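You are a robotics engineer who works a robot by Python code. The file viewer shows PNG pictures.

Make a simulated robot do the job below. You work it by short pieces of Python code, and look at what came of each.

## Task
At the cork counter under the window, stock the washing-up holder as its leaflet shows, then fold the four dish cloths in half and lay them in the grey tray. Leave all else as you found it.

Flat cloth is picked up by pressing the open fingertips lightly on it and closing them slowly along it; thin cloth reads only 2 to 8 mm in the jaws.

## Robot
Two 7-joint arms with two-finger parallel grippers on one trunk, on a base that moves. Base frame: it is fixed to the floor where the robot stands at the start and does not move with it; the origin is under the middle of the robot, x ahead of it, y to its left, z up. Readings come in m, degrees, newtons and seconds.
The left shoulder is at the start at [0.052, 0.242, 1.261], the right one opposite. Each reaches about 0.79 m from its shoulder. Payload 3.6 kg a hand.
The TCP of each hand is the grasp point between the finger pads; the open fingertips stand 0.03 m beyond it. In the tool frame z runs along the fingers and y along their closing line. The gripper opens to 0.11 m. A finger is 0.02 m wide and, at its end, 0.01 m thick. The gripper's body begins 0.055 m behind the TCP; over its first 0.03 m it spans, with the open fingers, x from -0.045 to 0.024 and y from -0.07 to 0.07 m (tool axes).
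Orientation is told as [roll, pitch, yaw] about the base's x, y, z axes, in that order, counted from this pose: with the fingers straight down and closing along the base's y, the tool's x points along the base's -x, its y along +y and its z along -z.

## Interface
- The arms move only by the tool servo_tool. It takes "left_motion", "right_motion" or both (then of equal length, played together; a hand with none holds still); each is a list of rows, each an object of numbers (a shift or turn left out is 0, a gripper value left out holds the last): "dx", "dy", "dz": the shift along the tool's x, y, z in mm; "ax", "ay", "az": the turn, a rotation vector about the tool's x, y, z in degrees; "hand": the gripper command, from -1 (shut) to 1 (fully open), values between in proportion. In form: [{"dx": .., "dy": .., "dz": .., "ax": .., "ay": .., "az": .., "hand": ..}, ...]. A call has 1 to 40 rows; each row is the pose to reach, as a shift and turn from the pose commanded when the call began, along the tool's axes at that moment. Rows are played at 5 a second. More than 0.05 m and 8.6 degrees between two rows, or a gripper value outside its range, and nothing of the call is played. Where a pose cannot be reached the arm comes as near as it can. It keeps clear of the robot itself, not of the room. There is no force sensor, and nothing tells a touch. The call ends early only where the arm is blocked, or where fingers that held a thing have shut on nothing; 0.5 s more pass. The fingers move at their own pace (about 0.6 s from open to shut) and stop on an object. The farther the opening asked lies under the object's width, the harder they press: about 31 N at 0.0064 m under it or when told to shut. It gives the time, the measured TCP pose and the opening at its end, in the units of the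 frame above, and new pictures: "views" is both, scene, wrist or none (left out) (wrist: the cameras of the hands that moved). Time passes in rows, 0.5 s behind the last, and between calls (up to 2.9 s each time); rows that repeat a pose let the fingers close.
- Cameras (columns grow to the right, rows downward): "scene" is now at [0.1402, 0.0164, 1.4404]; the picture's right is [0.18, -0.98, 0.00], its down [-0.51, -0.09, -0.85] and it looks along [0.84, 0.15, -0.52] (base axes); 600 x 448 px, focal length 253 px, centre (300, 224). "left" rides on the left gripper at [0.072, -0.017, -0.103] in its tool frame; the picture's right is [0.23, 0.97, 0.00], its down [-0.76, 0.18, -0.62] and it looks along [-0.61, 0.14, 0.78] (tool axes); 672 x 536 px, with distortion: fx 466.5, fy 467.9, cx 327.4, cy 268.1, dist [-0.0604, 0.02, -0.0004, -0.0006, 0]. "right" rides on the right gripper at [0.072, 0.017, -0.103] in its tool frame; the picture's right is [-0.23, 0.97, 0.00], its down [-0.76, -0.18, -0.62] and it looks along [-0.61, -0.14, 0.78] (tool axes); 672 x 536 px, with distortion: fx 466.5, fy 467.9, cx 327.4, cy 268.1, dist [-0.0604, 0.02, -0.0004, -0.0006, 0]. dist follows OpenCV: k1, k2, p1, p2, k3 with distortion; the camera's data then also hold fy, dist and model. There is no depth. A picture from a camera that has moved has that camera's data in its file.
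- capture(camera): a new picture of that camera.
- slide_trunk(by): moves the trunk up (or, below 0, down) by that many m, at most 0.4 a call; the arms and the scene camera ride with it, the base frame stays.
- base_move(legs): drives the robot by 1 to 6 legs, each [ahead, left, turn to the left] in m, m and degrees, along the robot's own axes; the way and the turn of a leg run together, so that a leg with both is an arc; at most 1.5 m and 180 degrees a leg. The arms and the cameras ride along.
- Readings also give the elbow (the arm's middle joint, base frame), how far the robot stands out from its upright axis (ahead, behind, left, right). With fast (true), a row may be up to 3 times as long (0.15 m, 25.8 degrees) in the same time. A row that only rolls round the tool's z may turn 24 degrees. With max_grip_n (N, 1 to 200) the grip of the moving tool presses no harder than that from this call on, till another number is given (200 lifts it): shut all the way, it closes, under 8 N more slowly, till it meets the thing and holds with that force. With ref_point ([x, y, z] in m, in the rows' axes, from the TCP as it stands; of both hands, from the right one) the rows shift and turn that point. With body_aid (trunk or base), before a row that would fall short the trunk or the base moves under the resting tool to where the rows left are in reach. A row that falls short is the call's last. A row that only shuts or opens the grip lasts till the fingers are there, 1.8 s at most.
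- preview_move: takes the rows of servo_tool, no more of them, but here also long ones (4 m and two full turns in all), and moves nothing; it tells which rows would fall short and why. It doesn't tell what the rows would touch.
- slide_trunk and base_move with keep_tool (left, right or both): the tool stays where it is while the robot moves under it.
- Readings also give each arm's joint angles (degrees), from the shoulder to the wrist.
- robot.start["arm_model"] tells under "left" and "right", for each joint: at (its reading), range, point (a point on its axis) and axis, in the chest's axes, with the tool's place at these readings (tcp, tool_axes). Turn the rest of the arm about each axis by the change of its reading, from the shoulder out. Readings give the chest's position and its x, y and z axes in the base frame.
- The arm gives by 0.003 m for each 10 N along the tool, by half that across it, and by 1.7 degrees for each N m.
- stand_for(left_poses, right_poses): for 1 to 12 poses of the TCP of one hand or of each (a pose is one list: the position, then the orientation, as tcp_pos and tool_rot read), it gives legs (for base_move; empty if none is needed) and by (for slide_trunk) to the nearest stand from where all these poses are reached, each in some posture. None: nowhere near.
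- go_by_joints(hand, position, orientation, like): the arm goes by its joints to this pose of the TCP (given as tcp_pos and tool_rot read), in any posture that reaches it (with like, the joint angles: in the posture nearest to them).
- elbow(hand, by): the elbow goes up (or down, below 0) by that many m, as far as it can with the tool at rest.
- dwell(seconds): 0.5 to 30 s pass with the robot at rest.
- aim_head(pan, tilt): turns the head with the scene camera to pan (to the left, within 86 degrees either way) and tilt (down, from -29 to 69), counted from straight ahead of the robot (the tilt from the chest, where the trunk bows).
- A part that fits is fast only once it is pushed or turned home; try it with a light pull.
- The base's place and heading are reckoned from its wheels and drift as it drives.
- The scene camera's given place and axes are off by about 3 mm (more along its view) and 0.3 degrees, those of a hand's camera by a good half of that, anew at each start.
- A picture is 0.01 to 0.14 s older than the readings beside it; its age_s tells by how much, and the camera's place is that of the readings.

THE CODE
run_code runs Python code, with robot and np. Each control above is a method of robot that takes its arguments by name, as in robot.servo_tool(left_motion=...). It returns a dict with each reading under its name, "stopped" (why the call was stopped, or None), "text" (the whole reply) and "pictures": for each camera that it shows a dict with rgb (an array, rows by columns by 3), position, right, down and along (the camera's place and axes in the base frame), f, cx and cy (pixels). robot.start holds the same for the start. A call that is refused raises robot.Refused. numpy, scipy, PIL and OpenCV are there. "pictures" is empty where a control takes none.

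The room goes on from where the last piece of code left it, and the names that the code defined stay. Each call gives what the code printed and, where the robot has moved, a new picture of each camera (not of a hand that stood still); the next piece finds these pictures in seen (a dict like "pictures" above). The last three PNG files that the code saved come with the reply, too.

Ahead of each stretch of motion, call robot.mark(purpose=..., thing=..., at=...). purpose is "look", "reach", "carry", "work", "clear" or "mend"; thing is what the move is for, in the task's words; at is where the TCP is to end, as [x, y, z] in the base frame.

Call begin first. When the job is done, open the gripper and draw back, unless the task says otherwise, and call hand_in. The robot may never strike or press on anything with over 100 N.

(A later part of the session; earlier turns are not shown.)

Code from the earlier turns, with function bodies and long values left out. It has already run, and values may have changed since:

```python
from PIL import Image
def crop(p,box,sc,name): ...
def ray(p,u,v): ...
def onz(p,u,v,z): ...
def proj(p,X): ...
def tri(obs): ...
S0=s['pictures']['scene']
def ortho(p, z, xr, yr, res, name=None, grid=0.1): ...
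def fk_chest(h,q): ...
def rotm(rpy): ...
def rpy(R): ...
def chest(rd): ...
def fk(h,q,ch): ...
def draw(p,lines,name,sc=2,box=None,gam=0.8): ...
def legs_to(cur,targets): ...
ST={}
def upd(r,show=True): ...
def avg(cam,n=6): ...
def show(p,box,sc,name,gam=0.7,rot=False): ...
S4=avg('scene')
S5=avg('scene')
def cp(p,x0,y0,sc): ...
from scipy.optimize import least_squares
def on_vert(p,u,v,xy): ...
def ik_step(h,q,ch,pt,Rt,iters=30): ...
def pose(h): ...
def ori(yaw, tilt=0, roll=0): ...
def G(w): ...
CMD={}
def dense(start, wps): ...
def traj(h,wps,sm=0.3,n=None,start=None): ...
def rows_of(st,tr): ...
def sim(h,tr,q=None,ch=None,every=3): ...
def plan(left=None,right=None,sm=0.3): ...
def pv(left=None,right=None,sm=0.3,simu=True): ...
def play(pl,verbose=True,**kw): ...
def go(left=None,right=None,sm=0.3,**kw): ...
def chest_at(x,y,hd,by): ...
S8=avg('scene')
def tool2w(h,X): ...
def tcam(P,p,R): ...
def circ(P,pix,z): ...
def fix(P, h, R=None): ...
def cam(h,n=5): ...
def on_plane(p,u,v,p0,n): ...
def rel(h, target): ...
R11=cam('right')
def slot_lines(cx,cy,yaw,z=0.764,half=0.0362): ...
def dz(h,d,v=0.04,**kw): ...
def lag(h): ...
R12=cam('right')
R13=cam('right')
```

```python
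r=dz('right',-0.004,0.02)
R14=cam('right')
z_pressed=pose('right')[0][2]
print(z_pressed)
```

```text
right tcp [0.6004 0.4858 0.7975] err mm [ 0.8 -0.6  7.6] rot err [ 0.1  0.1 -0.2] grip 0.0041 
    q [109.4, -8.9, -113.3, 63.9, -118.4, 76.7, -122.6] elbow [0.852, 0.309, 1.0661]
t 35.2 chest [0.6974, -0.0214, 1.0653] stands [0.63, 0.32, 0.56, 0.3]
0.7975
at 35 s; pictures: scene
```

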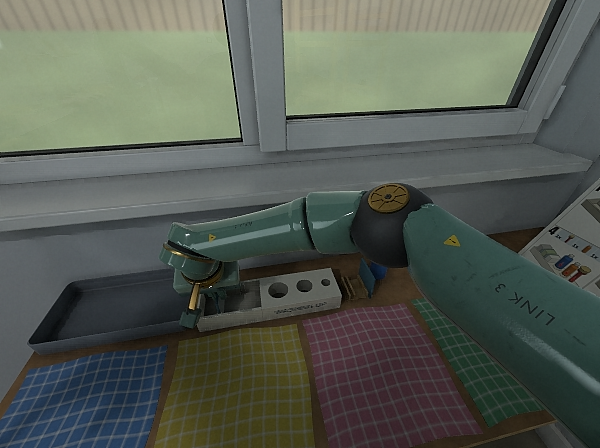

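```python
r=dz('right',0.0076+0.002,0.03)
R15=cam('right')
im1=show(R14,(220,20,400,180),3.5,None);im2=show(R15,(220,20,400,180),3.5,None)
Image.fromarray(np.hstack([im1,im2])).save('a.png')
```

```text
right tcp [0.6002 0.486  0.8002] err mm [ 0.6 -0.4  0.7] rot err [-0.2 -0.  -0.1] grip 0.0041 
    q [109.9, -8.8, -113.2, 64.2, -118.0, 77.0, -123.0] elbow [0.8531, 0.309, 1.0679]
t 36.2 chest [0.6971, -0.0201, 1.0648] stands [0.63, 0.32, 0.56, 0.3]
at 36 s; pictures: scene, a.png
```

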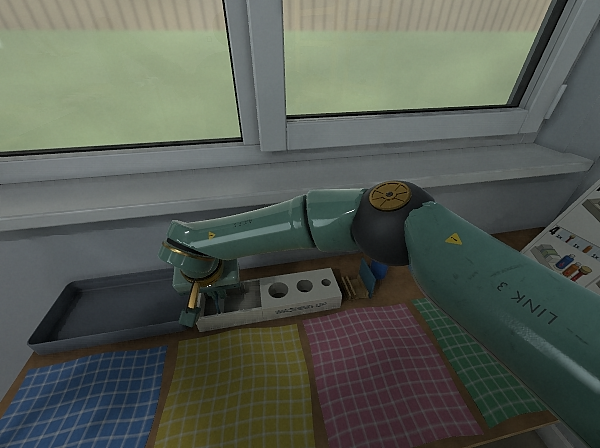

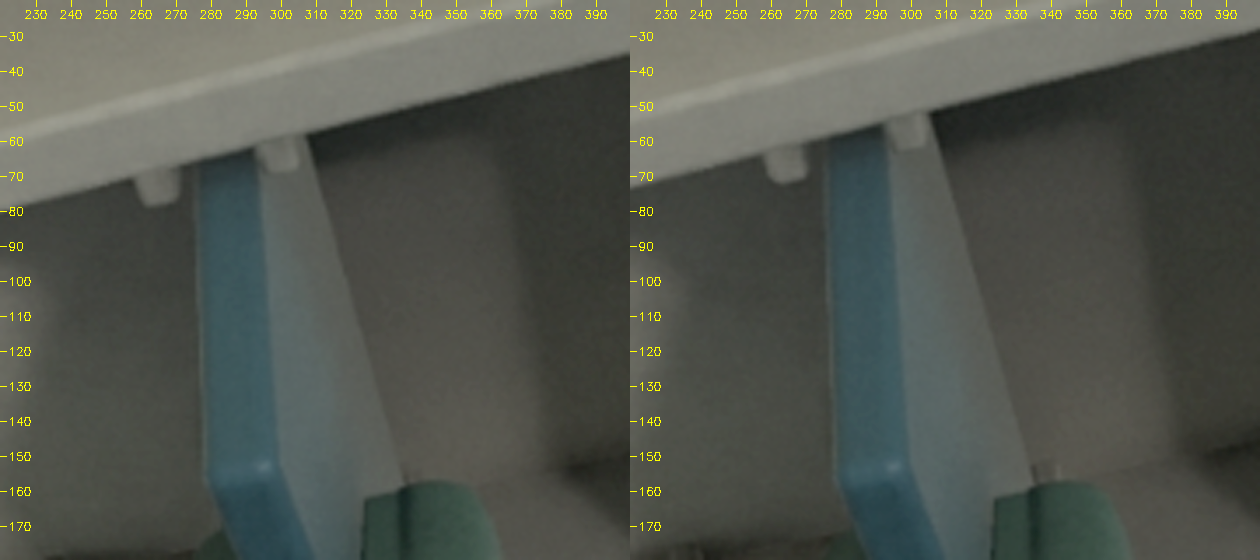

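```python
q=robot.capture(camera='right');print(q['text'][:900])
for n,P in(('11',R11),('12',R12),('13',R13),('14',R14),('15',R15)):
    print(n,P['position'],P['tcp'][0],P['along'])
print(CMD['right'][0])
R16=cam('right',12)
show(R16,(60,0,500,300),2.9,'a.png',gam=0.55)
```

```text
taken
11 [0.583  0.3817 0.9152] [0.6004 0.4861 0.842 ] [ 0.1282  0.8395 -0.528 ]
12 [0.583  0.3815 0.8752] [0.6004 0.4859 0.8019] [ 0.1284  0.8389 -0.5289]
13 [0.583  0.3812 0.8705] [0.6004 0.4858 0.7975] [ 0.1295  0.8409 -0.5254]
14 [0.583  0.3811 0.8704] [0.6004 0.4858 0.7975] [ 0.1294  0.8412 -0.525 ]
15 [0.5828 0.3816 0.8735] [0.6002 0.486  0.8002] [ 0.1293  0.8386 -0.5292]
[0.5996 0.4864 0.7995]
at 36 s; pictures: a.png
```

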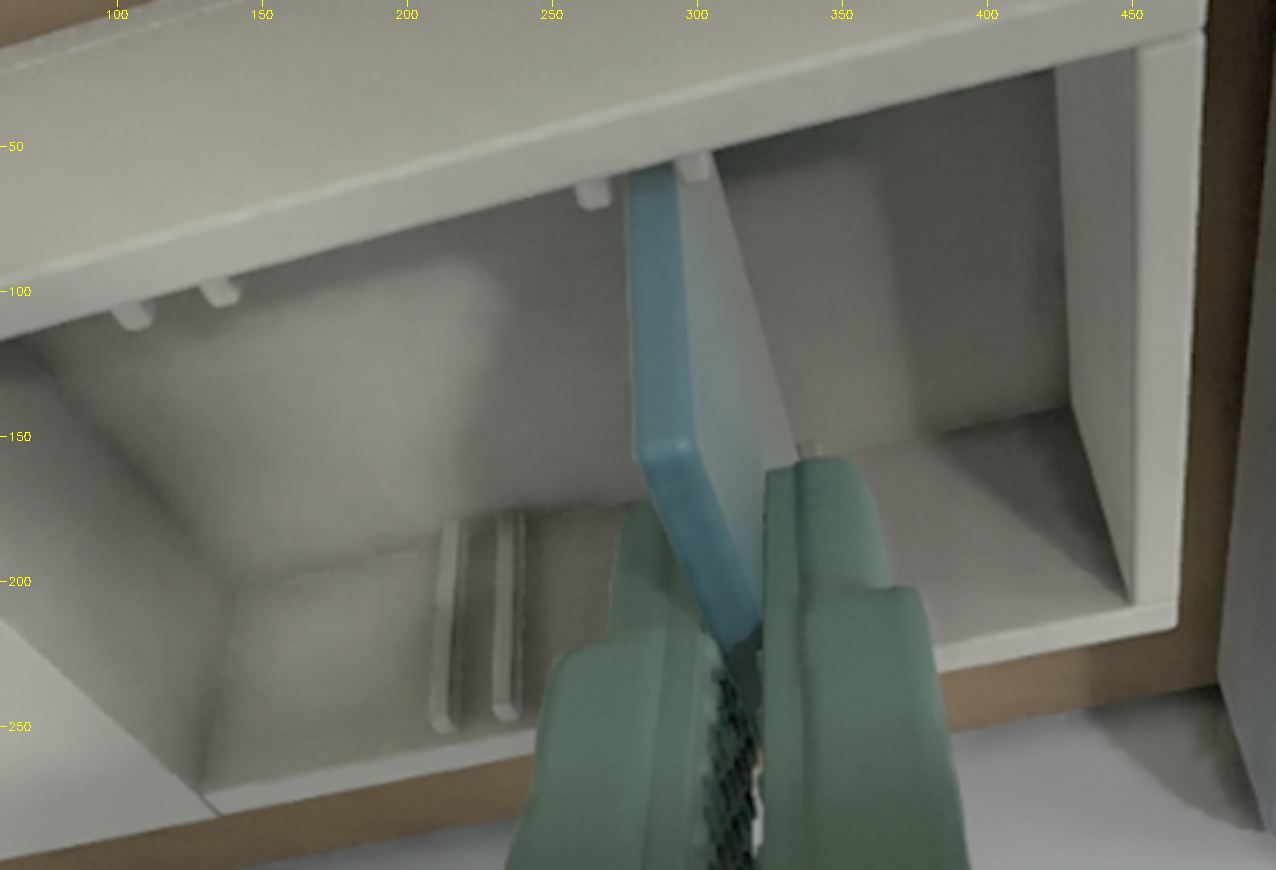

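```python
robot.mark(purpose='mend',thing='divider',at=[0.600,0.486,0.797])
def toz(h,z,v=0.04,**kw):
    p=CMD[h][0].copy();p[2]=z
    r=go(**{h:[dict(p=p,v=v)]},sm=0.2,verbose=False,**kw)
    print('cmd z %.4f'%z,'tcp',pose(h)[0],'lag',(lag(h)*1000).round(1),'rot',ST[h+'_tool_rot'],'grip',ST[h+'_grip_width'],'t',ST['time']);return r
toz('right',0.836,0.06)
toz('right',0.805,0.06)
toz('right',0.801,0.02)
toz('right',0.798,0.02)
toz('right',0.795,0.02)
R17=cam('right')
```

```text
cmd z 0.8360 tcp [0.6009 0.4864 0.8362] lag [1.3 0.  0.2] rot [0.2, -19.9, 90.8] grip 0.0041 t 37.5
cmd z 0.8050 tcp [0.6003 0.486  0.8055] lag [ 0.7 -0.4  0.5] rot [0.1, -19.8, 90.9] grip 0.0041 t 38.6
cmd z 0.8010 tcp [0.6003 0.4859 0.8022] lag [ 0.7 -0.5  1.2] rot [0.0, -19.8, 90.9] grip 0.0041 t 39.5
cmd z 0.7980 tcp [0.6007 0.4862 0.799 ] lag [ 1.1 -0.2  1. ] rot [0.1, -19.8, 90.9] grip 0.0041 t 40.2
cmd z 0.7950 tcp [0.6004 0.4859 0.7975] lag [ 0.8 -0.5  2.5] rot [0.1, -20.0, 90.9] grip 0.0041 t 40.8
at 41 s; pictures: scene
```

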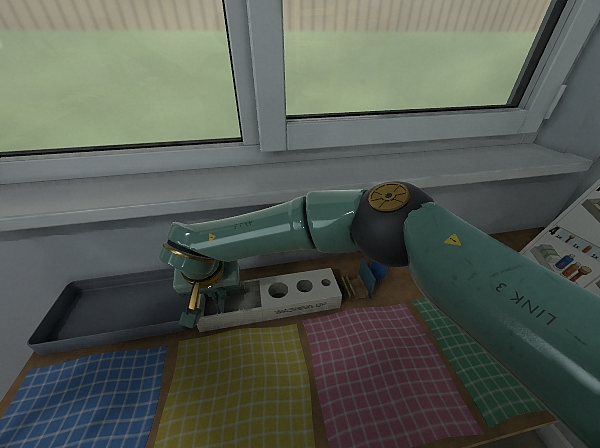

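```python
robot.mark(purpose='work',thing='divider',at=[0.600,0.486,0.797])
toz('right',0.790,0.02)
toz('right',0.7970,0.012)
toz('right',0.7987,0.006)
R18=cam('right');print(R18['position'],R17['position'])
im1=show(R17,(220,20,400,180),3.5,None);im2=show(R18,(220,20,400,180),3.5,None)
Image.fromarray(np.hstack([im1,im2])).save('a.png')
```

```text
cmd z 0.7900 tcp [0.6003 0.4859 0.7974] lag [ 0.7 -0.5  7.4] rot [0.1, -20.1, 90.8] grip 0.0041 t 41.5
cmd z 0.7970 tcp [0.6002 0.4859 0.7975] lag [ 0.6 -0.5  0.5] rot [0.0, -20.0, 90.9] grip 0.0041 t 42.4
cmd z 0.7987 tcp [0.6004 0.4862 0.7991] lag [ 0.8 -0.2  0.4] rot [0.0, -19.8, 90.9] grip 0.0041 t 43.2
[0.5827 0.3817 0.8728] [0.5828 0.3813 0.8707]
at 43 s; pictures: scene, a.png
```

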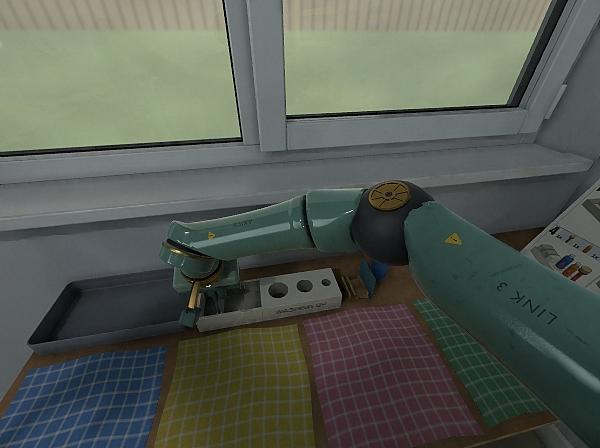

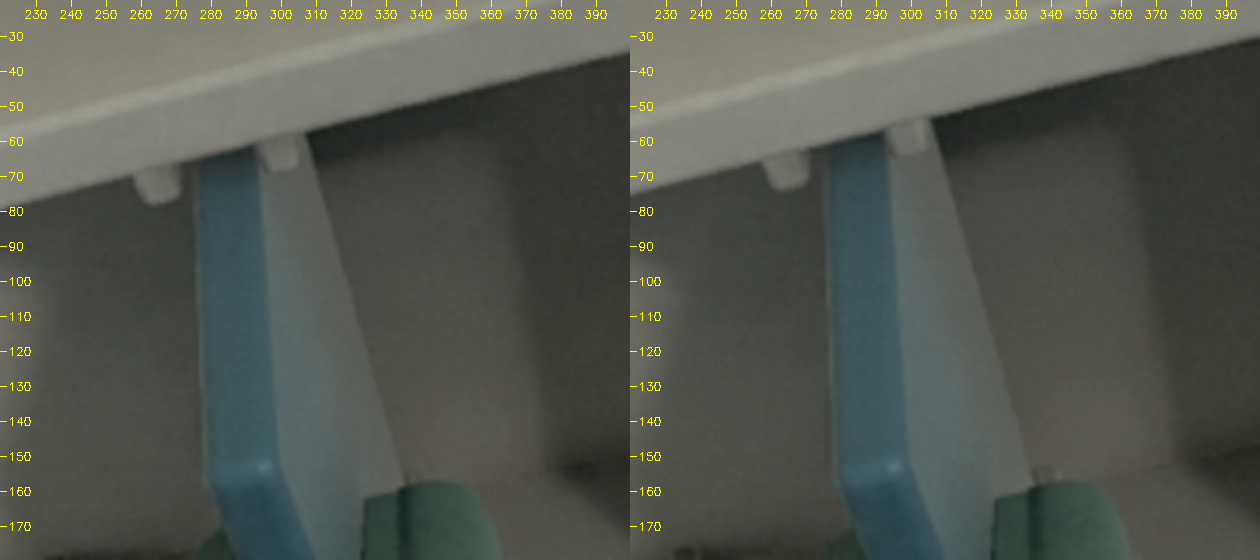

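```python
toz('right',0.7825,0.025)
R19=cam('right');print(R19['position'],R17['position'])
im1=show(R17,(220,20,400,240),3.5,None);im2=show(R19,(220,20,400,240),3.5,None)
Image.fromarray(np.hstack([im1,im2])).save('a.png')
```

```text
cmd z 0.7825 tcp [0.6002 0.4858 0.7975] lag [ 0.6 -0.6 15. ] rot [0.1, -20.2, 90.8] grip 0.0041 t 44.5
[0.5829 0.3809 0.8701] [0.5828 0.3813 0.8707]
at 45 s; pictures: scene, a.png
```

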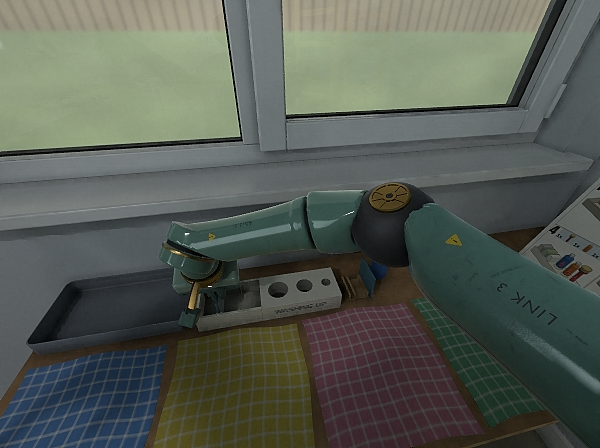

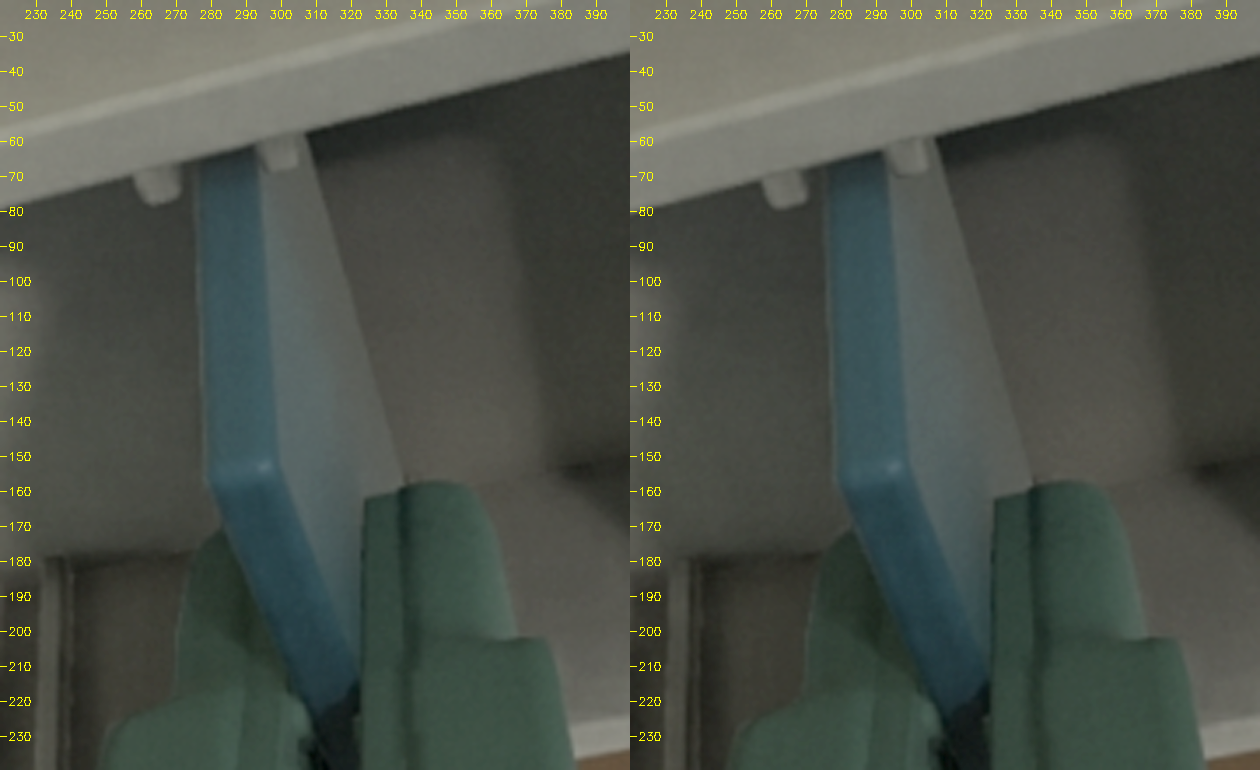

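```python
robot.mark(purpose='clear',thing='divider',at=[0.603,0.48,0.85])
p=CMD['right'][0].copy()
r=go(right=[dict(p=[p[0],p[1],0.7965],v=0.05),dict(g=G(0.024),t=0.4),dict(t=0.15),dict(p=[p[0],p[1],0.842],v=0.12)])
robot.mark(purpose='reach',thing='divider',at=[0.9464,0.49,0.796])
r=go(right=[dict(p=[0.63,0.483,0.858],v=0.15),dict(p=[0.93,0.488,0.858],R=ori(90.8,20),v=0.22),dict(p=[0.9456,0.490,0.838],v=0.1)])
R20=cam('right')
draw(R20,[[[0.9469,0.4555,0.7945],[0.9461,0.528,0.7945]],[[0.947,0.4554,0.7276],[0.9469,0.4555,0.7945]]],'a.png',sc=3,box=(150,0,500,300),gam=0.7);
```

```text
right tcp [0.6001 0.4869 0.8428] err mm [0.5 0.5 0.8] rot err [ 0.1 -0.1 -0.1] grip 0.0241 
    q [115.5, -7.8, -111.1, 66.7, -115.8, 80.8, -125.0] elbow [0.8581, 0.3092, 1.0951]
t 46.8 chest [0.6968, -0.0183, 1.0615] stands [0.63, 0.32, 0.56, 0.3]
right tcp [0.9473 0.4902 0.8381] err mm [1.7 0.2 0.1] rot err [-0.1 -0.   0.1] grip 0.0241 
    q [123.2, 48.6, -120.3, 103.3, -120.0, 69.7, -139.8] elbow [1.1472, 0.2361, 1.1091]
t 49.5 chest [0.697, -0.0188, 1.0625] stands [0.62, 0.32, 0.56, 0.53]
at 49 s; pictures: scene, right, a.png
```

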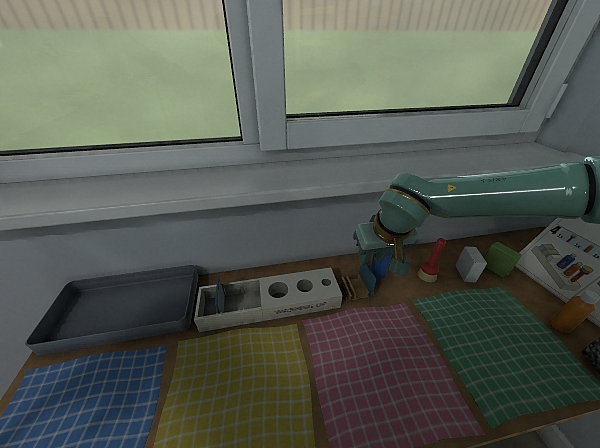

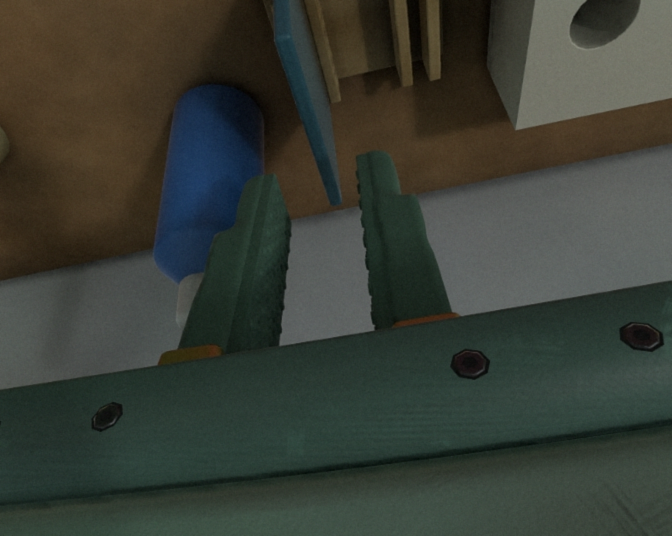

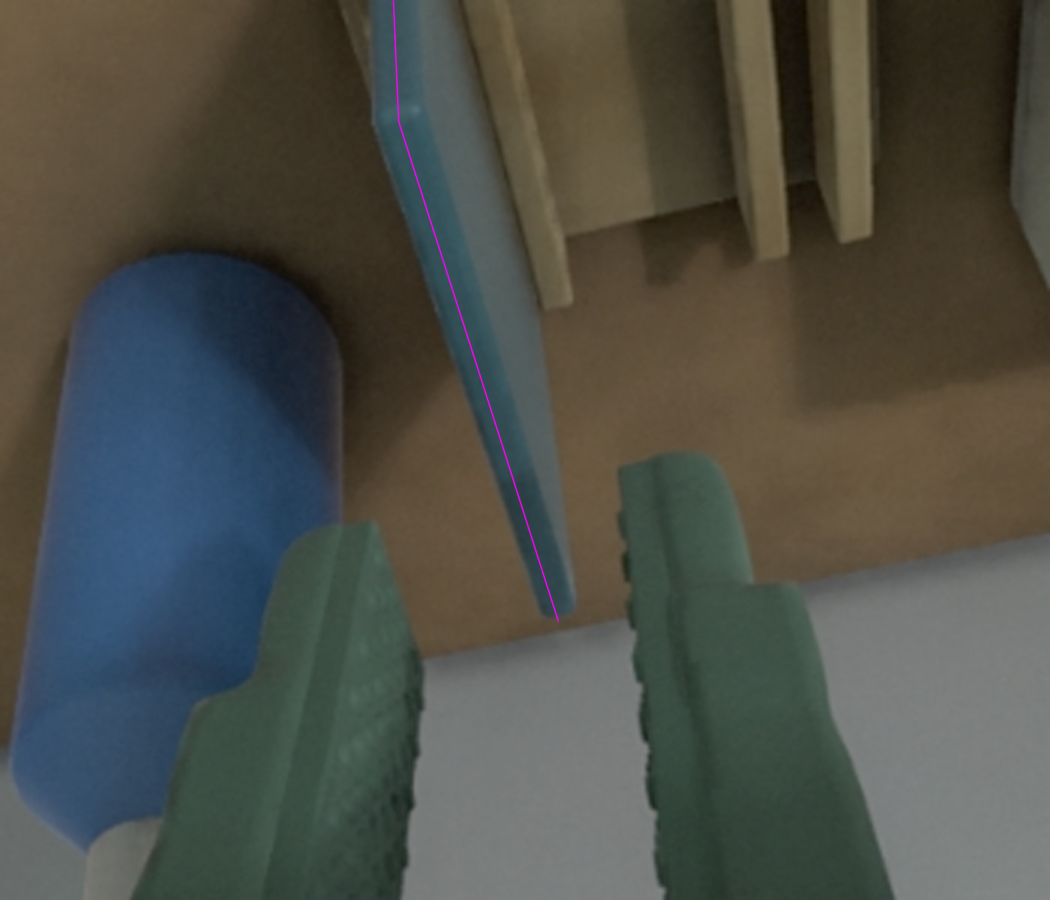

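```python
r=go(right=[dict(p=rel('right',[0.9467,0.4897,0.796]),R=ori(90.7,20),v=0.08),dict(t=0.15),dict(g=-1,t=0.35),dict(t=0.25)])
robot.mark(purpose='carry',thing='divider',at=[0.647,0.487,0.7975])
if 0.002<ST['right_grip_width']<0.007:
    p=CMD['right'][0].copy()
    r=go(right=[dict(p=p+[0,0,0.04],v=0.1),dict(p=[0.935,0.487,0.868],v=0.12),dict(p=[0.66,0.4872,0.862],R=ori(91,20),v=0.22),dict(p=[0.6463,0.4874,0.843],v=0.07)])
R21=cam('right')
draw(R21,slot_lines(0.6005,0.4878,90.6,z=0.766,half=0.0355)+slot_lines(0.6465,0.4888,90.6,z=0.766,half=0.0355)+[[[0.6888,0.528,0.767]],[[0.5568,0.525,0.767]]],'a.png',sc=3,box=(150,0,580,300),gam=0.6);
```

```text
right tcp [0.9459 0.49   0.7965] err mm [0.9 0.5 0.6] rot err [-0.1 -0.1  0.2] grip 0.0048 
    q [117.7, 47.4, -120.8, 101.7, -123.5, 65.5, -135.9] elbow [1.1418, 0.244, 1.088]
t 56.7 chest [0.697, -0.0189, 1.0625] stands [0.62, 0.32, 0.56, 0.53]
right tcp [0.6471 0.4872 0.8438] err mm [ 0.8 -0.2  0.8] rot err [-0.1 -0.2 -0.3] grip 0.0048 
    q [116.6, 1.0, -111.2, 76.9, -118.0, 80.1, -122.9] elbow [0.9049, 0.317, 1.1031]
t 59.6 chest [0.6968, -0.0188, 1.0625] stands [0.63, 0.32, 0.56, 0.3]
at 60 s; pictures: scene, right, a.png
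```

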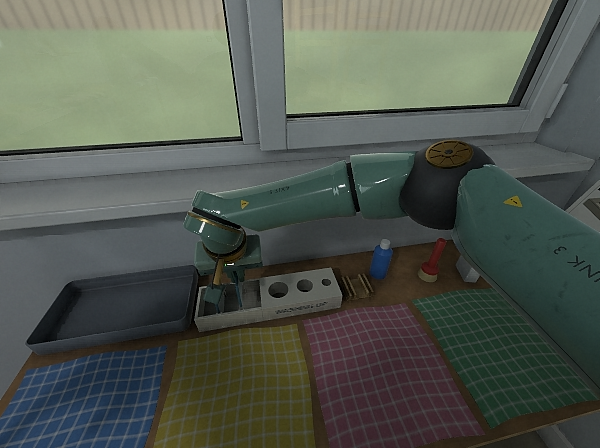

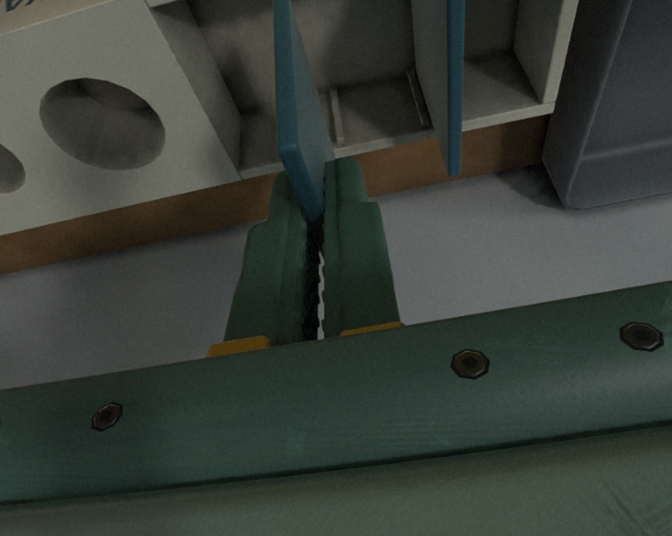

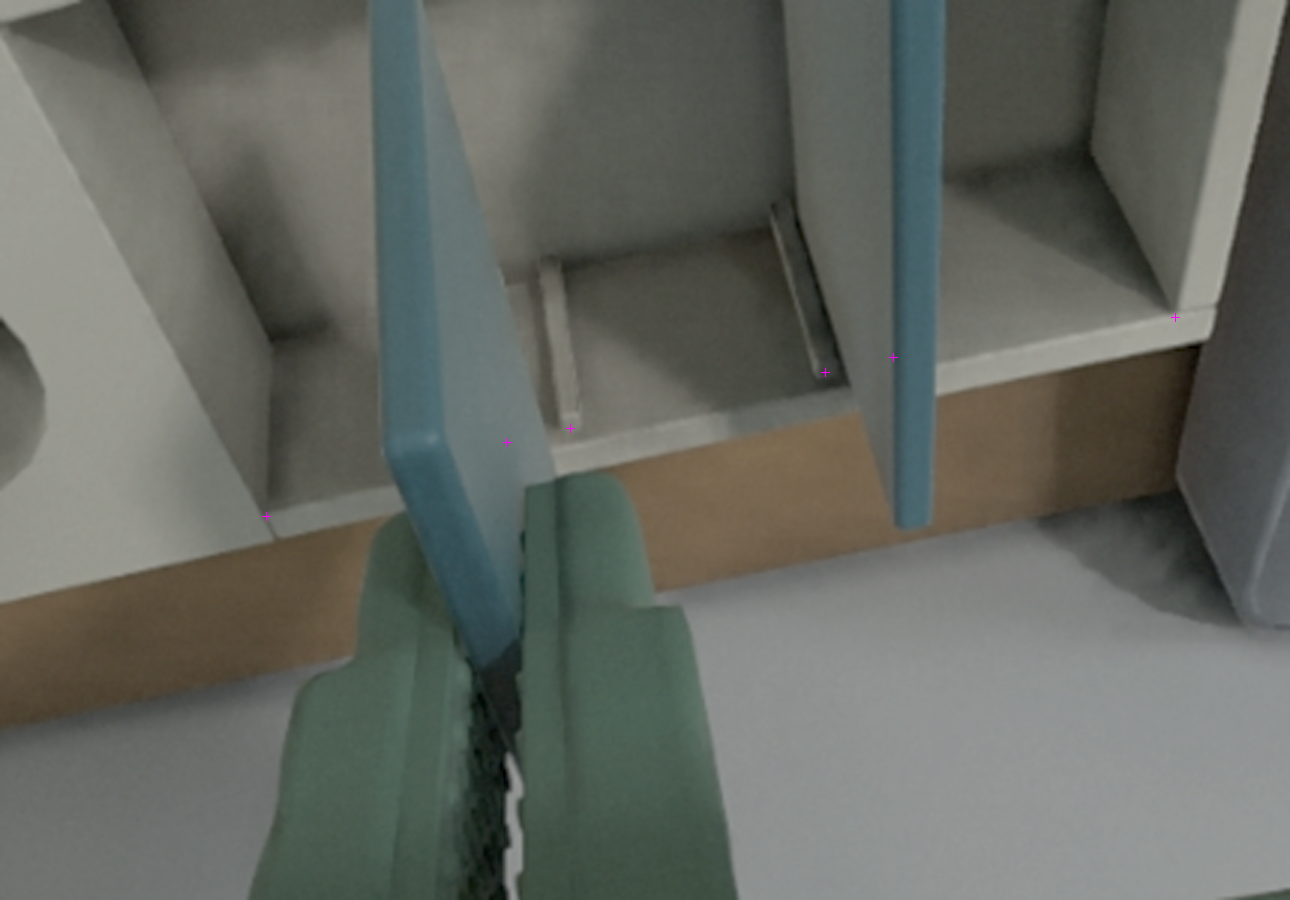

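```python
p=rel('right',[0.6465,0.4866,0.840])
r=go(right=[dict(p=p,v=0.02),dict(p=p+[0,0,-0.011],v=0.04)],sm=0.2)
if pose('right')[0][2]<0.8305:
    robot.mark(purpose='work',thing='divider',at=[0.6465,0.4866,0.798])
    p=CMD['right'][0].copy()
    r=go(right=[dict(p=[p[0],p[1],0.803],v=0.06),dict(p=[p[0],p[1],0.791],v=0.025)],sm=0.2)
R22=cam('right',3)
```

```text
right tcp [0.6465 0.4864 0.8289] err mm [ 0.8 -0.4  0.7] rot err [ 0.  -0.1 -0.1] grip 0.0048 
    q [115.0, 0.7, -111.9, 76.6, -119.0, 78.8, -121.7] elbow [0.904, 0.3178, 1.0938]
t 60.9 chest [0.6968, -0.0188, 1.0625] stands [0.63, 0.32, 0.56, 0.3]
right tcp [0.6458 0.4868 0.7962] err mm [0.1 0.  5.2] rot err [ 0.3 -0.1 -0. ] grip 0.0041 
    q [111.4, -0.3, -113.6, 74.9, -121.2, 75.9, -119.6] elbow [0.899, 0.319, 1.0728]
t 62.6 chest [0.6972, -0.0197, 1.0625] stands [0.63, 0.32, 0.56, 0.3]
at 63 s; pictures: scene, right
```

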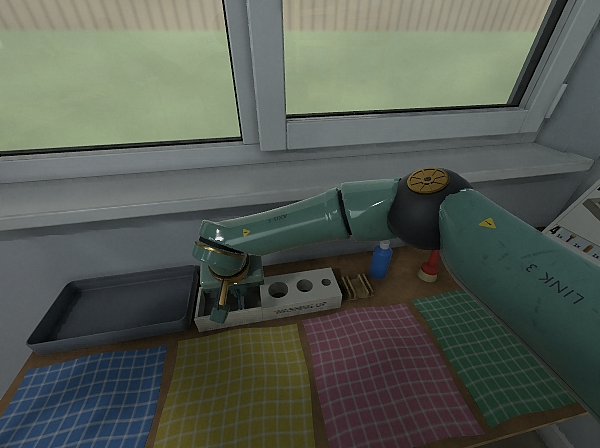

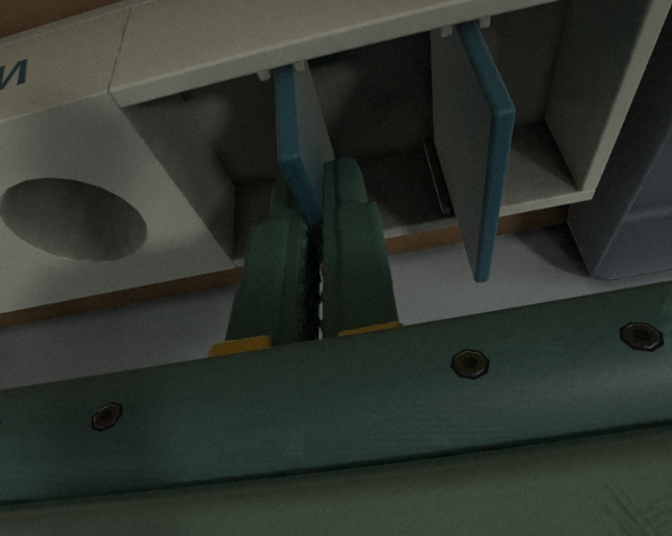

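```python
toz('right',0.7975,0.015)
R23=cam('right',3)
im1=show(R22,(220,20,520,240),2.1,None);im2=show(R23,(220,20,520,240),2.1,None)
Image.fromarray(np.hstack([im1,im2])).save('a.png')
print(R22['position'],R23['position'])
```

```text
cmd z 0.7975 tcp [0.6464 0.4871 0.7978] lag [0.7 0.3 0.3] rot [0.0, -20.2, 90.9] grip 0.0041 t 63.9
[0.6284 0.3817 0.8686] [0.6288 0.3823 0.8705]
at 64 s; pictures: scene, a.png
```

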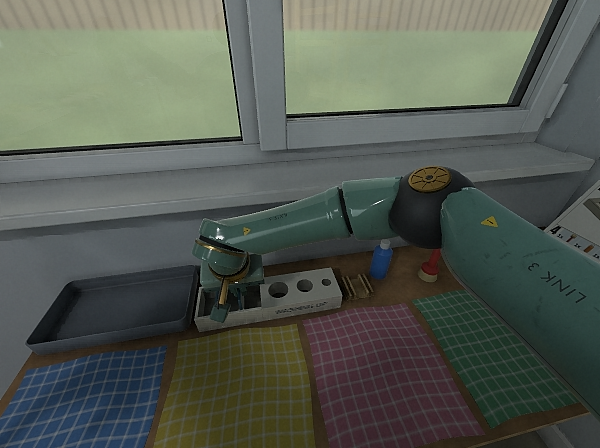

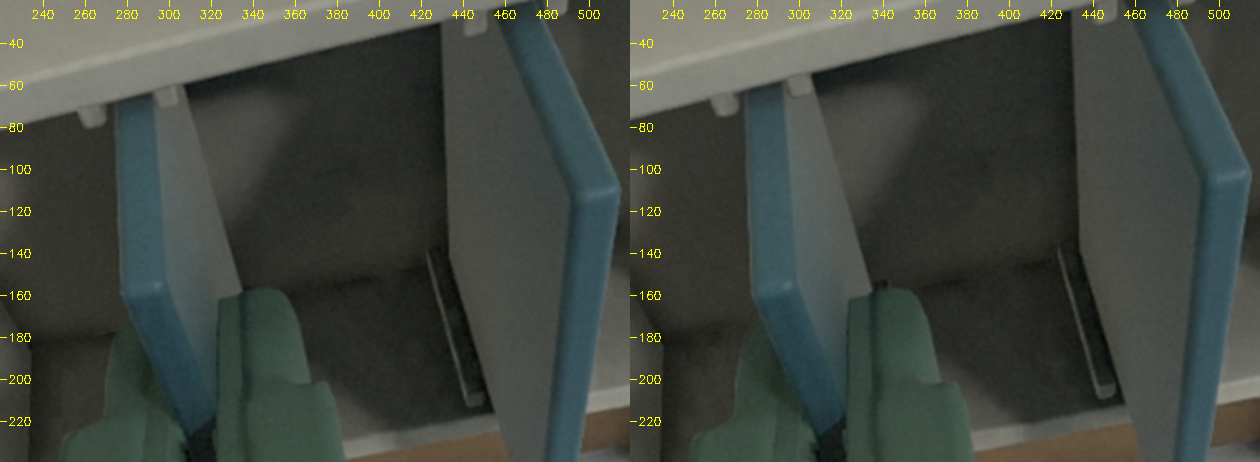

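```python
p=CMD['right'][0].copy()
robot.mark(purpose='clear',thing='divider',at=[0.6465,0.48,0.85])
r=go(right=[dict(p=[p[0],p[1],0.7925],v=0.025),dict(p=[p[0],p[1],0.7955],v=0.025),dict(g=G(0.024),t=0.4),dict(t=0.15),dict(p=[p[0],p[1],0.835],v=0.12),dict(p=[p[0]+0.01,p[1]-0.02,0.86],v=0.12)],sm=0.25)
R24=cam('right',4)
show(S8,(440,230,530,295),12,'a.png')
show(S8,(530,280,600,400),8,'b.png')
show(S0,(235,200,310,235),16,'c.png')
```

```text
right tcp [0.6566 0.4671 0.861 ] err mm [0.9 0.3 1. ] rot err [ 0.1  0.  -0. ] grip 0.0241 
    q [120.0, 4.0, -111.1, 84.7, -117.9, 81.0, -119.3] elbow [0.922, 0.315, 1.1213]
t 66.2 chest [0.6968, -0.0188, 1.0625] stands [0.61, 0.32, 0.56, 0.31]
at 66 s; pictures: scene, right, a.png, b.png, c.png
```

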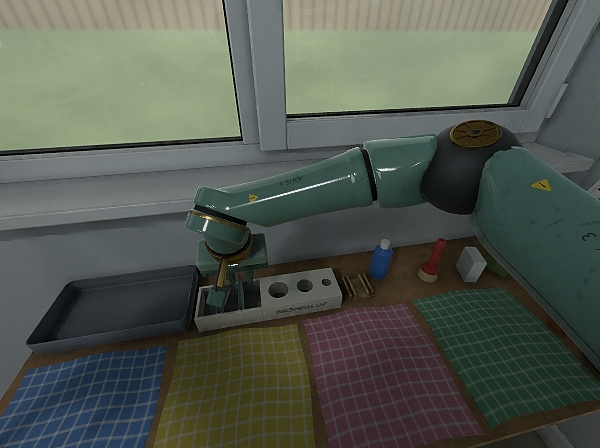

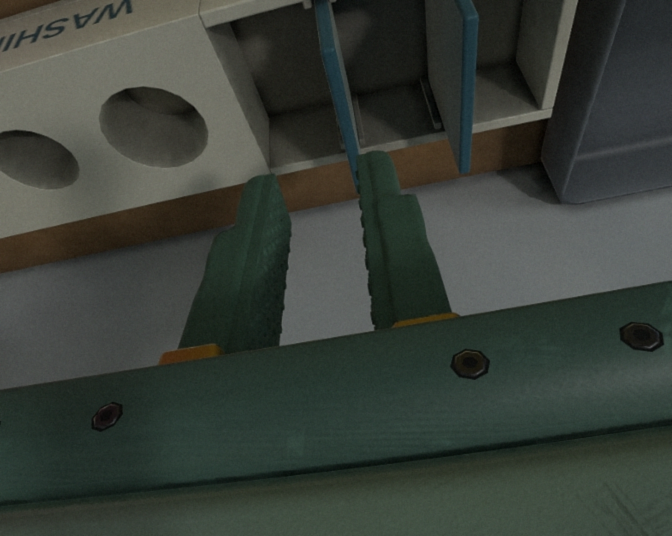

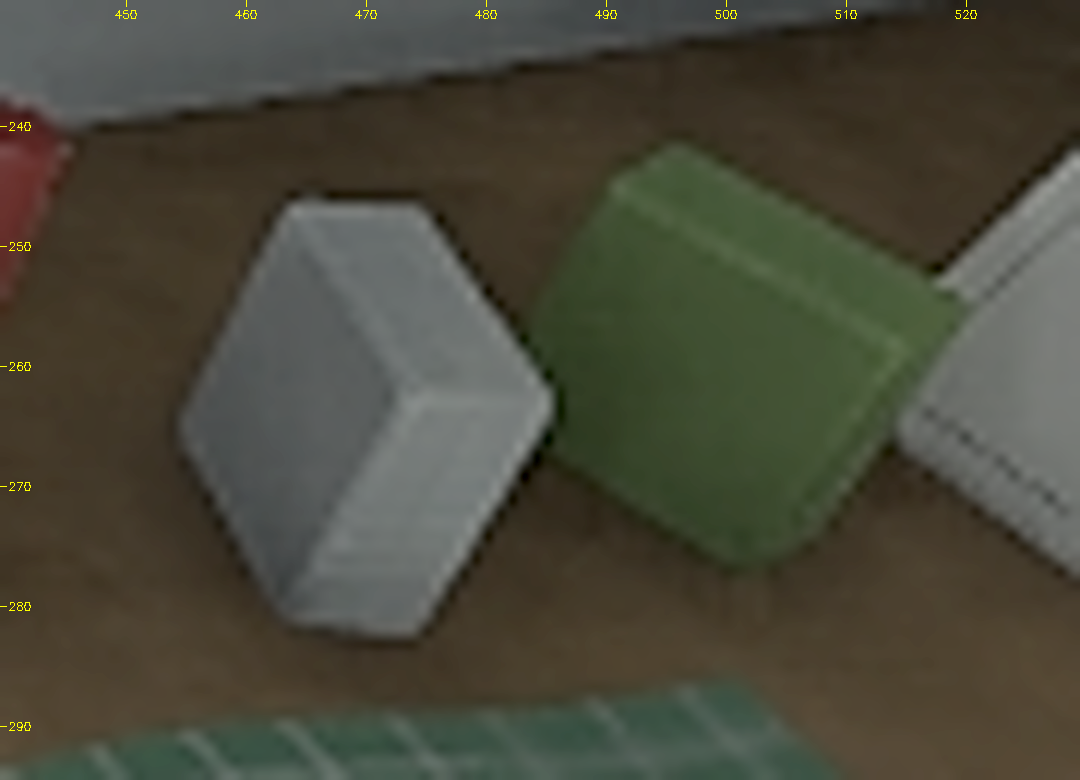

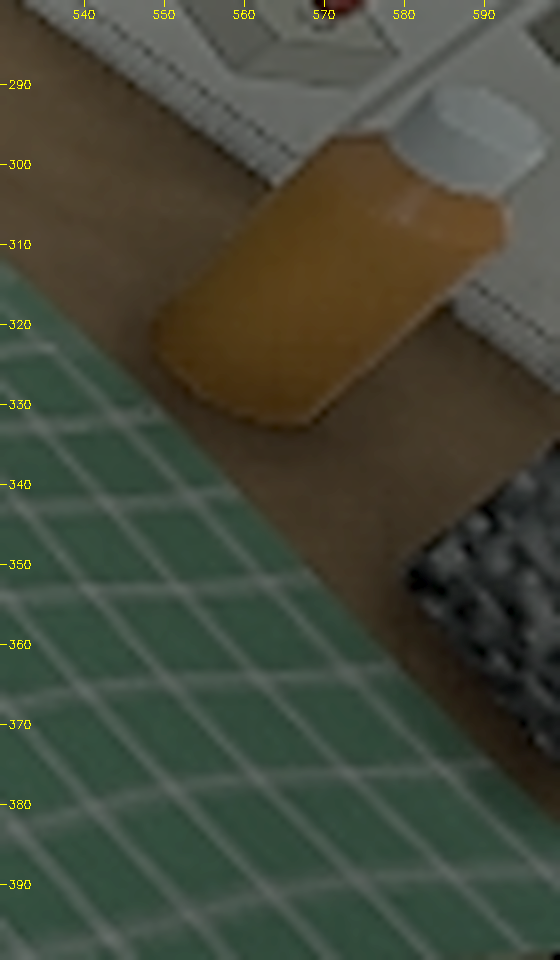

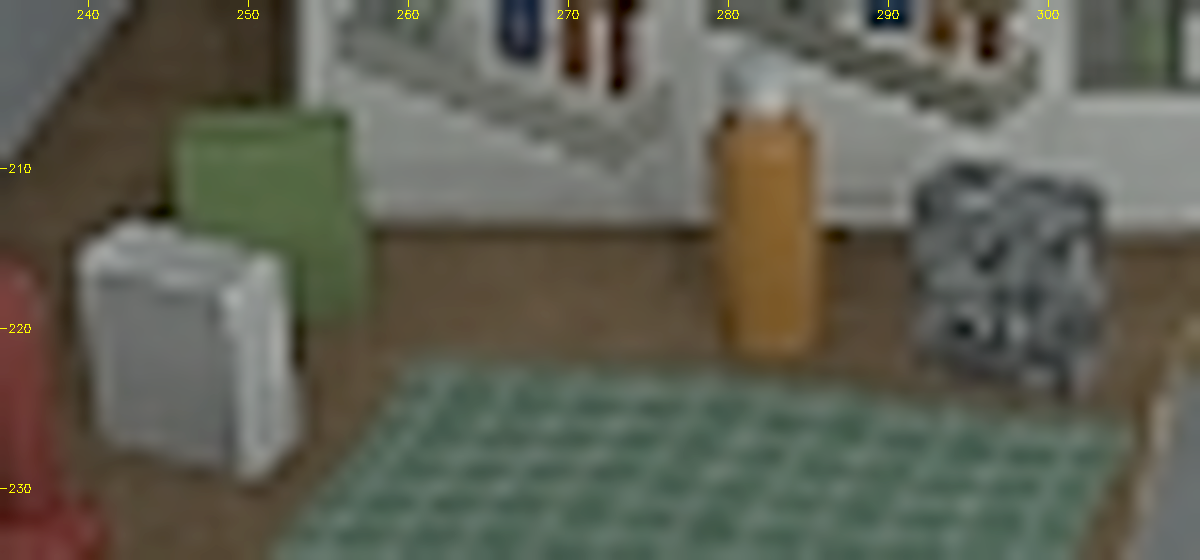

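```python
ZT=0.722
sa=cp(S8,440,230,12);sb=cp(S8,530,280,8);sc_=cp(S0,235,200,16)
def boxpts(x,y,yaw,W,T,H,z0=ZT):
    u=np.array([np.cos(np.radians(yaw)),np.sin(np.radians(yaw)),0]);n=np.array([u[1],-u[0],0])
    return lambda a,b,c: np.array([x,y,z0])+a*W/2*u+b*T/2*n+[0,0,c*H]
def fitbox(obs,x0,fixed={}):
    names=['x','y','yaw','W','T','H','z0'];free=[i for i,n in enumerate(names) if n not in fixed]
    def full(v):
        a=list(x0)+[ZT]*(7-len(x0))
        for i,k in zip(free,v): a[i]=k
        for n,k in fixed.items(): a[names.index(n)]=k
        return a
    def res(v):
        f=boxpts(*full(v));return np.concatenate([proj(P,f(*c))[0]-[u,vv] for c,(P,u,vv) in obs])
    x00=list(x0)+[ZT]*(7-len(x0))
    o=least_squares(res,[x00[i] for i in free],x_scale=[[.01,.01,5,.01,.01,.01,.01][i] for i in free]);return np.array(full(o.x)),np.abs(o.fun).max()
def boxlines(b):
    f=boxpts(*b);L=[[f(1,1,c),f(1,-1,c),f(-1,-1,c),f(-1,1,c),f(1,1,c)] for c in(0,1)]
    return L+[[f(a,b_,0),f(a,b_,1)] for a in(1,-1) for b_ in(1,-1)]
Wb=fitbox([((1,-1,1),sa(290,200)),((1,1,1),sa(422,202)),((-1,1,1),sa(560,400)),((-1,-1,1),sa(408,397)),((1,-1,0),sa(176,428)),((-1,-1,0),sa(280,628)),((-1,1,0),sa(418,640))],[1.22,0.49,75,0.065,0.033,0.07],{'z0':ZT});print(Wb)
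Gb=fitbox([((1,-1,1),sa(610,185)),((1,1,1),sa(678,138)),((-1,1,1),sa(965,297)),((-1,-1,1),sa(905,350)),((-1,-1,0),sa(738,578)),((-1,1,0),sa(800,545))],[1.31,0.5,110,0.065,0.033,0.07],{'z0':ZT});print(Gb)
print('steel',onz(*sb(402,580),ZT),onz(*sc_(915,365),ZT),onz(*sc_(1072,398),ZT),onz(*sc_(1105,365),ZT))
print('steel top',[onz(*sc_(*c),0.795) for c in[(915,190),(955,158),(1105,180),(1072,212)]])
print('orange',onz(*sb(150,330),ZT),onz(*sb(305,425),ZT),onz(*sc_(775,360),ZT),tri([sb(490,118),sc_(757,57)]))
print('white S0',onz(*sc_(250,482),ZT),boxpts(*Wb[0])(-1,-1,0))
print('scene holder FRt',onz(*cp(S8,300,200,4)(168,378),0.767),onz(*cp(S8,300,200,4)(124,271),0.767))
```

```text
(array([ 1.2276,  0.4954, 73.7965,  0.0609,  0.0282,  0.0707,  0.722 ]), np.float64(0.370730841061345))
(array([  1.3156,   0.4958, 110.0278,   0.0586,   0.0261,   0.0727,   0.722 ]), np.float64(0.5781834765525105))
steel [1.3118 0.2652 0.722 ] [1.3129 0.2761 0.722 ] [1.301 0.219 0.722] [1.3246 0.2116 0.722 ]
steel top [array([1.3052, 0.2733, 0.795 ]), array([1.3299, 0.2646, 0.795 ]), array([1.3236, 0.2119, 0.795 ]), array([1.2996, 0.219 , 0.795 ])]
orange [1.3164 0.3358 0.722 ] [1.3302 0.3044 0.722 ] [1.3075 0.3245 0.722 ] (array([1.3584, 0.3366, 0.8101]), [0.0041, 0.0041])
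white S0 [1.2001 0.4763 0.722 ] [1.2055 0.4701 0.722 ]
scene holder FRt [0.8675 0.453  0.767 ] [0.8655 0.5378 0.767 ]
at 66 s; pictures: none, as the robot has not moved
```

```python
im1=show(S4,(60,215,240,255),7,None,gam=0.9);im2=show(S8,(60,170,240,230),7,None,gam=0.9);im3=show(S5,(60,195,240,235),7,None,gam=0.9)
Image.fromarray(np.vstack([im1,im2,im3])).save('a.png')
ch=chest_at(0.7029,-0.1177,91.9,-0.27)
def test(h,wps,ch,q=None,every=4,start=None):
    st,tr=traj(h,wps,start=start);return sim(h,tr,q=q,ch=ch,every=every),tr[-1][:2]
print('white')
q,e=test('right',[dict(p=[0.8,0.42,0.9]),dict(p=[1.2276,0.47,0.89],R=ori(-16,0)),dict(p=[1.2276,0.495,0.8]),dict(p=[1.2,0.42,0.88]),dict(p=[0.69,0.42,0.86],R=ori(1,0)),dict(p=[0.669,0.488,0.855]),dict(p=[0.669,0.488,0.806])],ch)
print('green')
q,e=test('right',[dict(p=[0.69,0.42,0.88]),dict(p=[1.3,0.45,0.88],R=ori(20,5)),dict(p=[1.3156,0.496,0.8]),dict(p=[1.25,0.42,0.88]),dict(p=[0.64,0.42,0.86],R=ori(1,5)),dict(p=[0.6235,0.488,0.855]),dict(p=[0.6235,0.488,0.806])],ch,q,start=e)
print('steel')
q,e=test('right',[dict(p=[0.65,0.42,0.88]),dict(p=[1.3,0.25,0.88],R=ori(-8,-10)),dict(p=[1.317,0.24,0.8]),dict(p=[1.3,0.25,0.88]),dict(p=[0.6,0.42,0.86],R=ori(1,-10)),dict(p=[0.578,0.488,0.855]),dict(p=[0.578,0.488,0.806])],ch,q,start=e)
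```

```text
white
0 p [0.668 0.463 0.863] q [ 130.    7. -107.   89. -113.   87. -123.] err 0.000 elb [0.94 0.31 1.1 ] wr [0.67 0.4  1.04]
4 p [0.808 0.422 0.899] q [ 139.   33. -109.  114. -113.   90. -124.] err 0.000 elb [1.08 0.27 1.12] wr [0.81 0.36 1.08]
8 p [0.927 0.435 0.897] q [ 141.   49. -114.  113. -113.   96. -116.] err 0.000 elb [1.15 0.22 1.1 ] wr [0.91 0.39 1.08]
12 p [1.046 0.449 0.894] q [ 143.   60. -119.  102. -114.  103. -111.] err 0.000 elb [1.19 0.18 1.08] wr [1.03 0.42 1.08]
16 p [1.165 0.463 0.891] q [ 143.   63. -123.   80. -113.  109. -110.] err 0.000 elb [1.2  0.17 1.07] wr [1.16 0.45 1.08]
20 p [1.227 0.489 0.82 ] q [ 128.   59. -121.   59. -105.  101. -107.] err 0.000 elb [1.19 0.2  1.03] wr [1.23 0.49 1.01]
24 p [1.173 0.42  0.879] q [ 145.   71. -124.   88. -116.  113.  -96.] err 0.000 elb [1.22 0.14 1.05] wr [1.17 0.42 1.07]
28 p [1.015 0.42  0.873] q [ 138.   59. -115.  104. -109.  106.  -71.] err 0.000 elb [1.19 0.19 1.07] wr [1.01 0.42 1.06]
32 p [0.856 0.42  0.867] q [ 131.   38. -107.  104. -104.  101.  -53.] err 0.000 elb [1.1  0.27 1.08] wr [0.86 0.42 1.06]
36 p [0.701 0.424 0.86 ] q [ 126.   12. -102.   87. -102.  100.  -48.] err 0.000 elb [0.97 0.32 1.08] wr [0.7  0.42 1.05]
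40 p [0.669 0.488 0.806] q [ 118.    1. -106.   63. -103.   97.  -59.] err 0.000 elb [0.91 0.33 1.03] wr [0.67 0.49 1.  ]
green
0 p [0.672 0.479 0.816] q [ 119.    2. -106.   66. -103.   97.  -58.] err 0.000 elb [0.91 0.33 1.04] wr [0.67 0.48 1.01]
4 p [0.753 0.423 0.88 ] q [ 129.   21. -103.   93. -102.  101.  -53.] err 0.000 elb [1.01 0.3  1.09] wr [0.75 0.42 1.07]
8 p [0.91  0.431 0.88 ] q [ 135.   43. -112.  102. -105.  103.  -74.] err 0.000 elb [1.13 0.25 1.09] wr [0.9  0.43 1.07]
12 p [1.066 0.439 0.88 ] q [ 143.   60. -122.   97. -110.  107. -103.] err 0.000 elb [1.19 0.18 1.08] wr [1.06 0.44 1.07]
16 p [1.223 0.446 0.88 ] q [ 146.   66. -130.   76. -114.  108. -136.] err 0.000 elb [1.21 0.15 1.06] wr [1.21 0.44 1.07]
20 p [1.311 0.486 0.816] q [ 125.   56. -127.   40. -100.   96. -157.] err 0.000 elb [1.18 0.22 1.03] wr [1.3  0.48 1.01]
24 p [1.234 0.421 0.878] q [ 151.   72. -132.   82. -118.  110. -138.] err 0.000 elb [1.23 0.13 1.05] wr [1.22 0.42 1.07]
28 p [1.079 0.42  0.874] q [ 146.   63. -126.  102. -113.  107. -104.] err 0.000 elb [1.2  0.16 1.07] wr [1.06 0.42 1.06]
32 p [0.922 0.42  0.869] q [ 137.   44. -115.  106. -107.  102.  -74.] err 0.000 elb [1.13 0.24 1.09] wr [0.91 0.42 1.06]
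36 p [0.765 0.42  0.864] q [ 130.   20. -107.   95. -103.  102.  -55.] err 0.000 elb [1.01 0.3  1.09] wr [0.75 0.42 1.05]
40 p [0.633 0.451 0.858] q [ 125.   -6. -106.   62. -101.  106.  -58.] err 0.000 elb [0.87 0.31 1.07] wr [0.62 0.45 1.05]
43 p [0.624 0.488 0.806] q [ 117.  -13. -110.   45. -103.  103.  -66.] err 0.000 elb [0.83 0.31 1.03] wr [0.61 0.49 1.  ]
steel
0 p [0.627 0.479 0.816] q [ 119.  -11. -109.   51. -102.  103.  -63.] err 0.000 elb [0.84 0.31 1.04] wr [0.61 0.48 1.  ]
4 p [0.71  0.404 0.88 ] q [ 130.   12. -104.   91. -101.  103.  -46.] err 0.000 elb [0.97 0.31 1.1 ] wr [0.7  0.4  1.07]
8 p [0.862 0.365 0.88 ] q [ 135.   43. -106.  117. -103.  101.  -48.] err 0.000 elb [1.13 0.25 1.09] wr [0.86 0.36 1.07]
12 p [1.013 0.325 0.88 ] q [ 145.   74. -115.  125. -110.  111.  -71.] err 0.000 elb [1.23 0.12 1.04] wr [1.02 0.32 1.07]
16 p [1.165 0.285 0.88 ] q [ 152.   99. -113.  115. -133.  138. -114.] err 0.000 elb [1.25 0.02 0.96] wr [1.19 0.28 1.07]
20 p [1.302 0.248 0.862] q [ 142.  106. -103.   92. -146.  145. -148.] err 0.000 elb [ 1.25 -0.01  0.95] wr [1.33 0.24 1.05]
24 p [1.288 0.253 0.876] q [ 142.  105. -101.   94. -147.  148. -147.] err 0.000 elb [ 1.25 -0.01  0.95] wr [1.32 0.25 1.06]
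28 p [1.139 0.289 0.875] q [ 160.   98. -122.  117. -127.  133. -107.] err 0.000 elb [1.25 0.03 0.96] wr [1.17 0.29 1.06]
32 p [0.987 0.326 0.871] q [ 157.   71. -130.  126.  -97.   95.  -64.] err 0.000 elb [1.23 0.12 1.06] wr [1.02 0.32 1.06]
36 p [0.834 0.363 0.867] q [ 144.   41. -121.  118.  -85.   76.  -42.] err 0.000 elb [1.12 0.24 1.13] wr [0.87 0.36 1.05]
40 p [0.682 0.4   0.862] q [ 136.   13. -113.   95.  -81.   75.  -38.] err 0.000 elb [0.98 0.3  1.12] wr [0.72 0.4  1.05]
44 p [0.58  0.481 0.847] q [ 125.  -12. -114.   50.  -78.   87.  -60.] err 0.000 elb [0.84 0.3  1.06] wr [0.61 0.48 1.03]
46 p [0.578 0.488 0.806] q [ 120.  -13. -116.   46.  -79.   84.  -61.] err 0.000 elb [0.83 0.31 1.04] wr [0.61 0.49 0.99]
at 66 s; pictures: a.png
```

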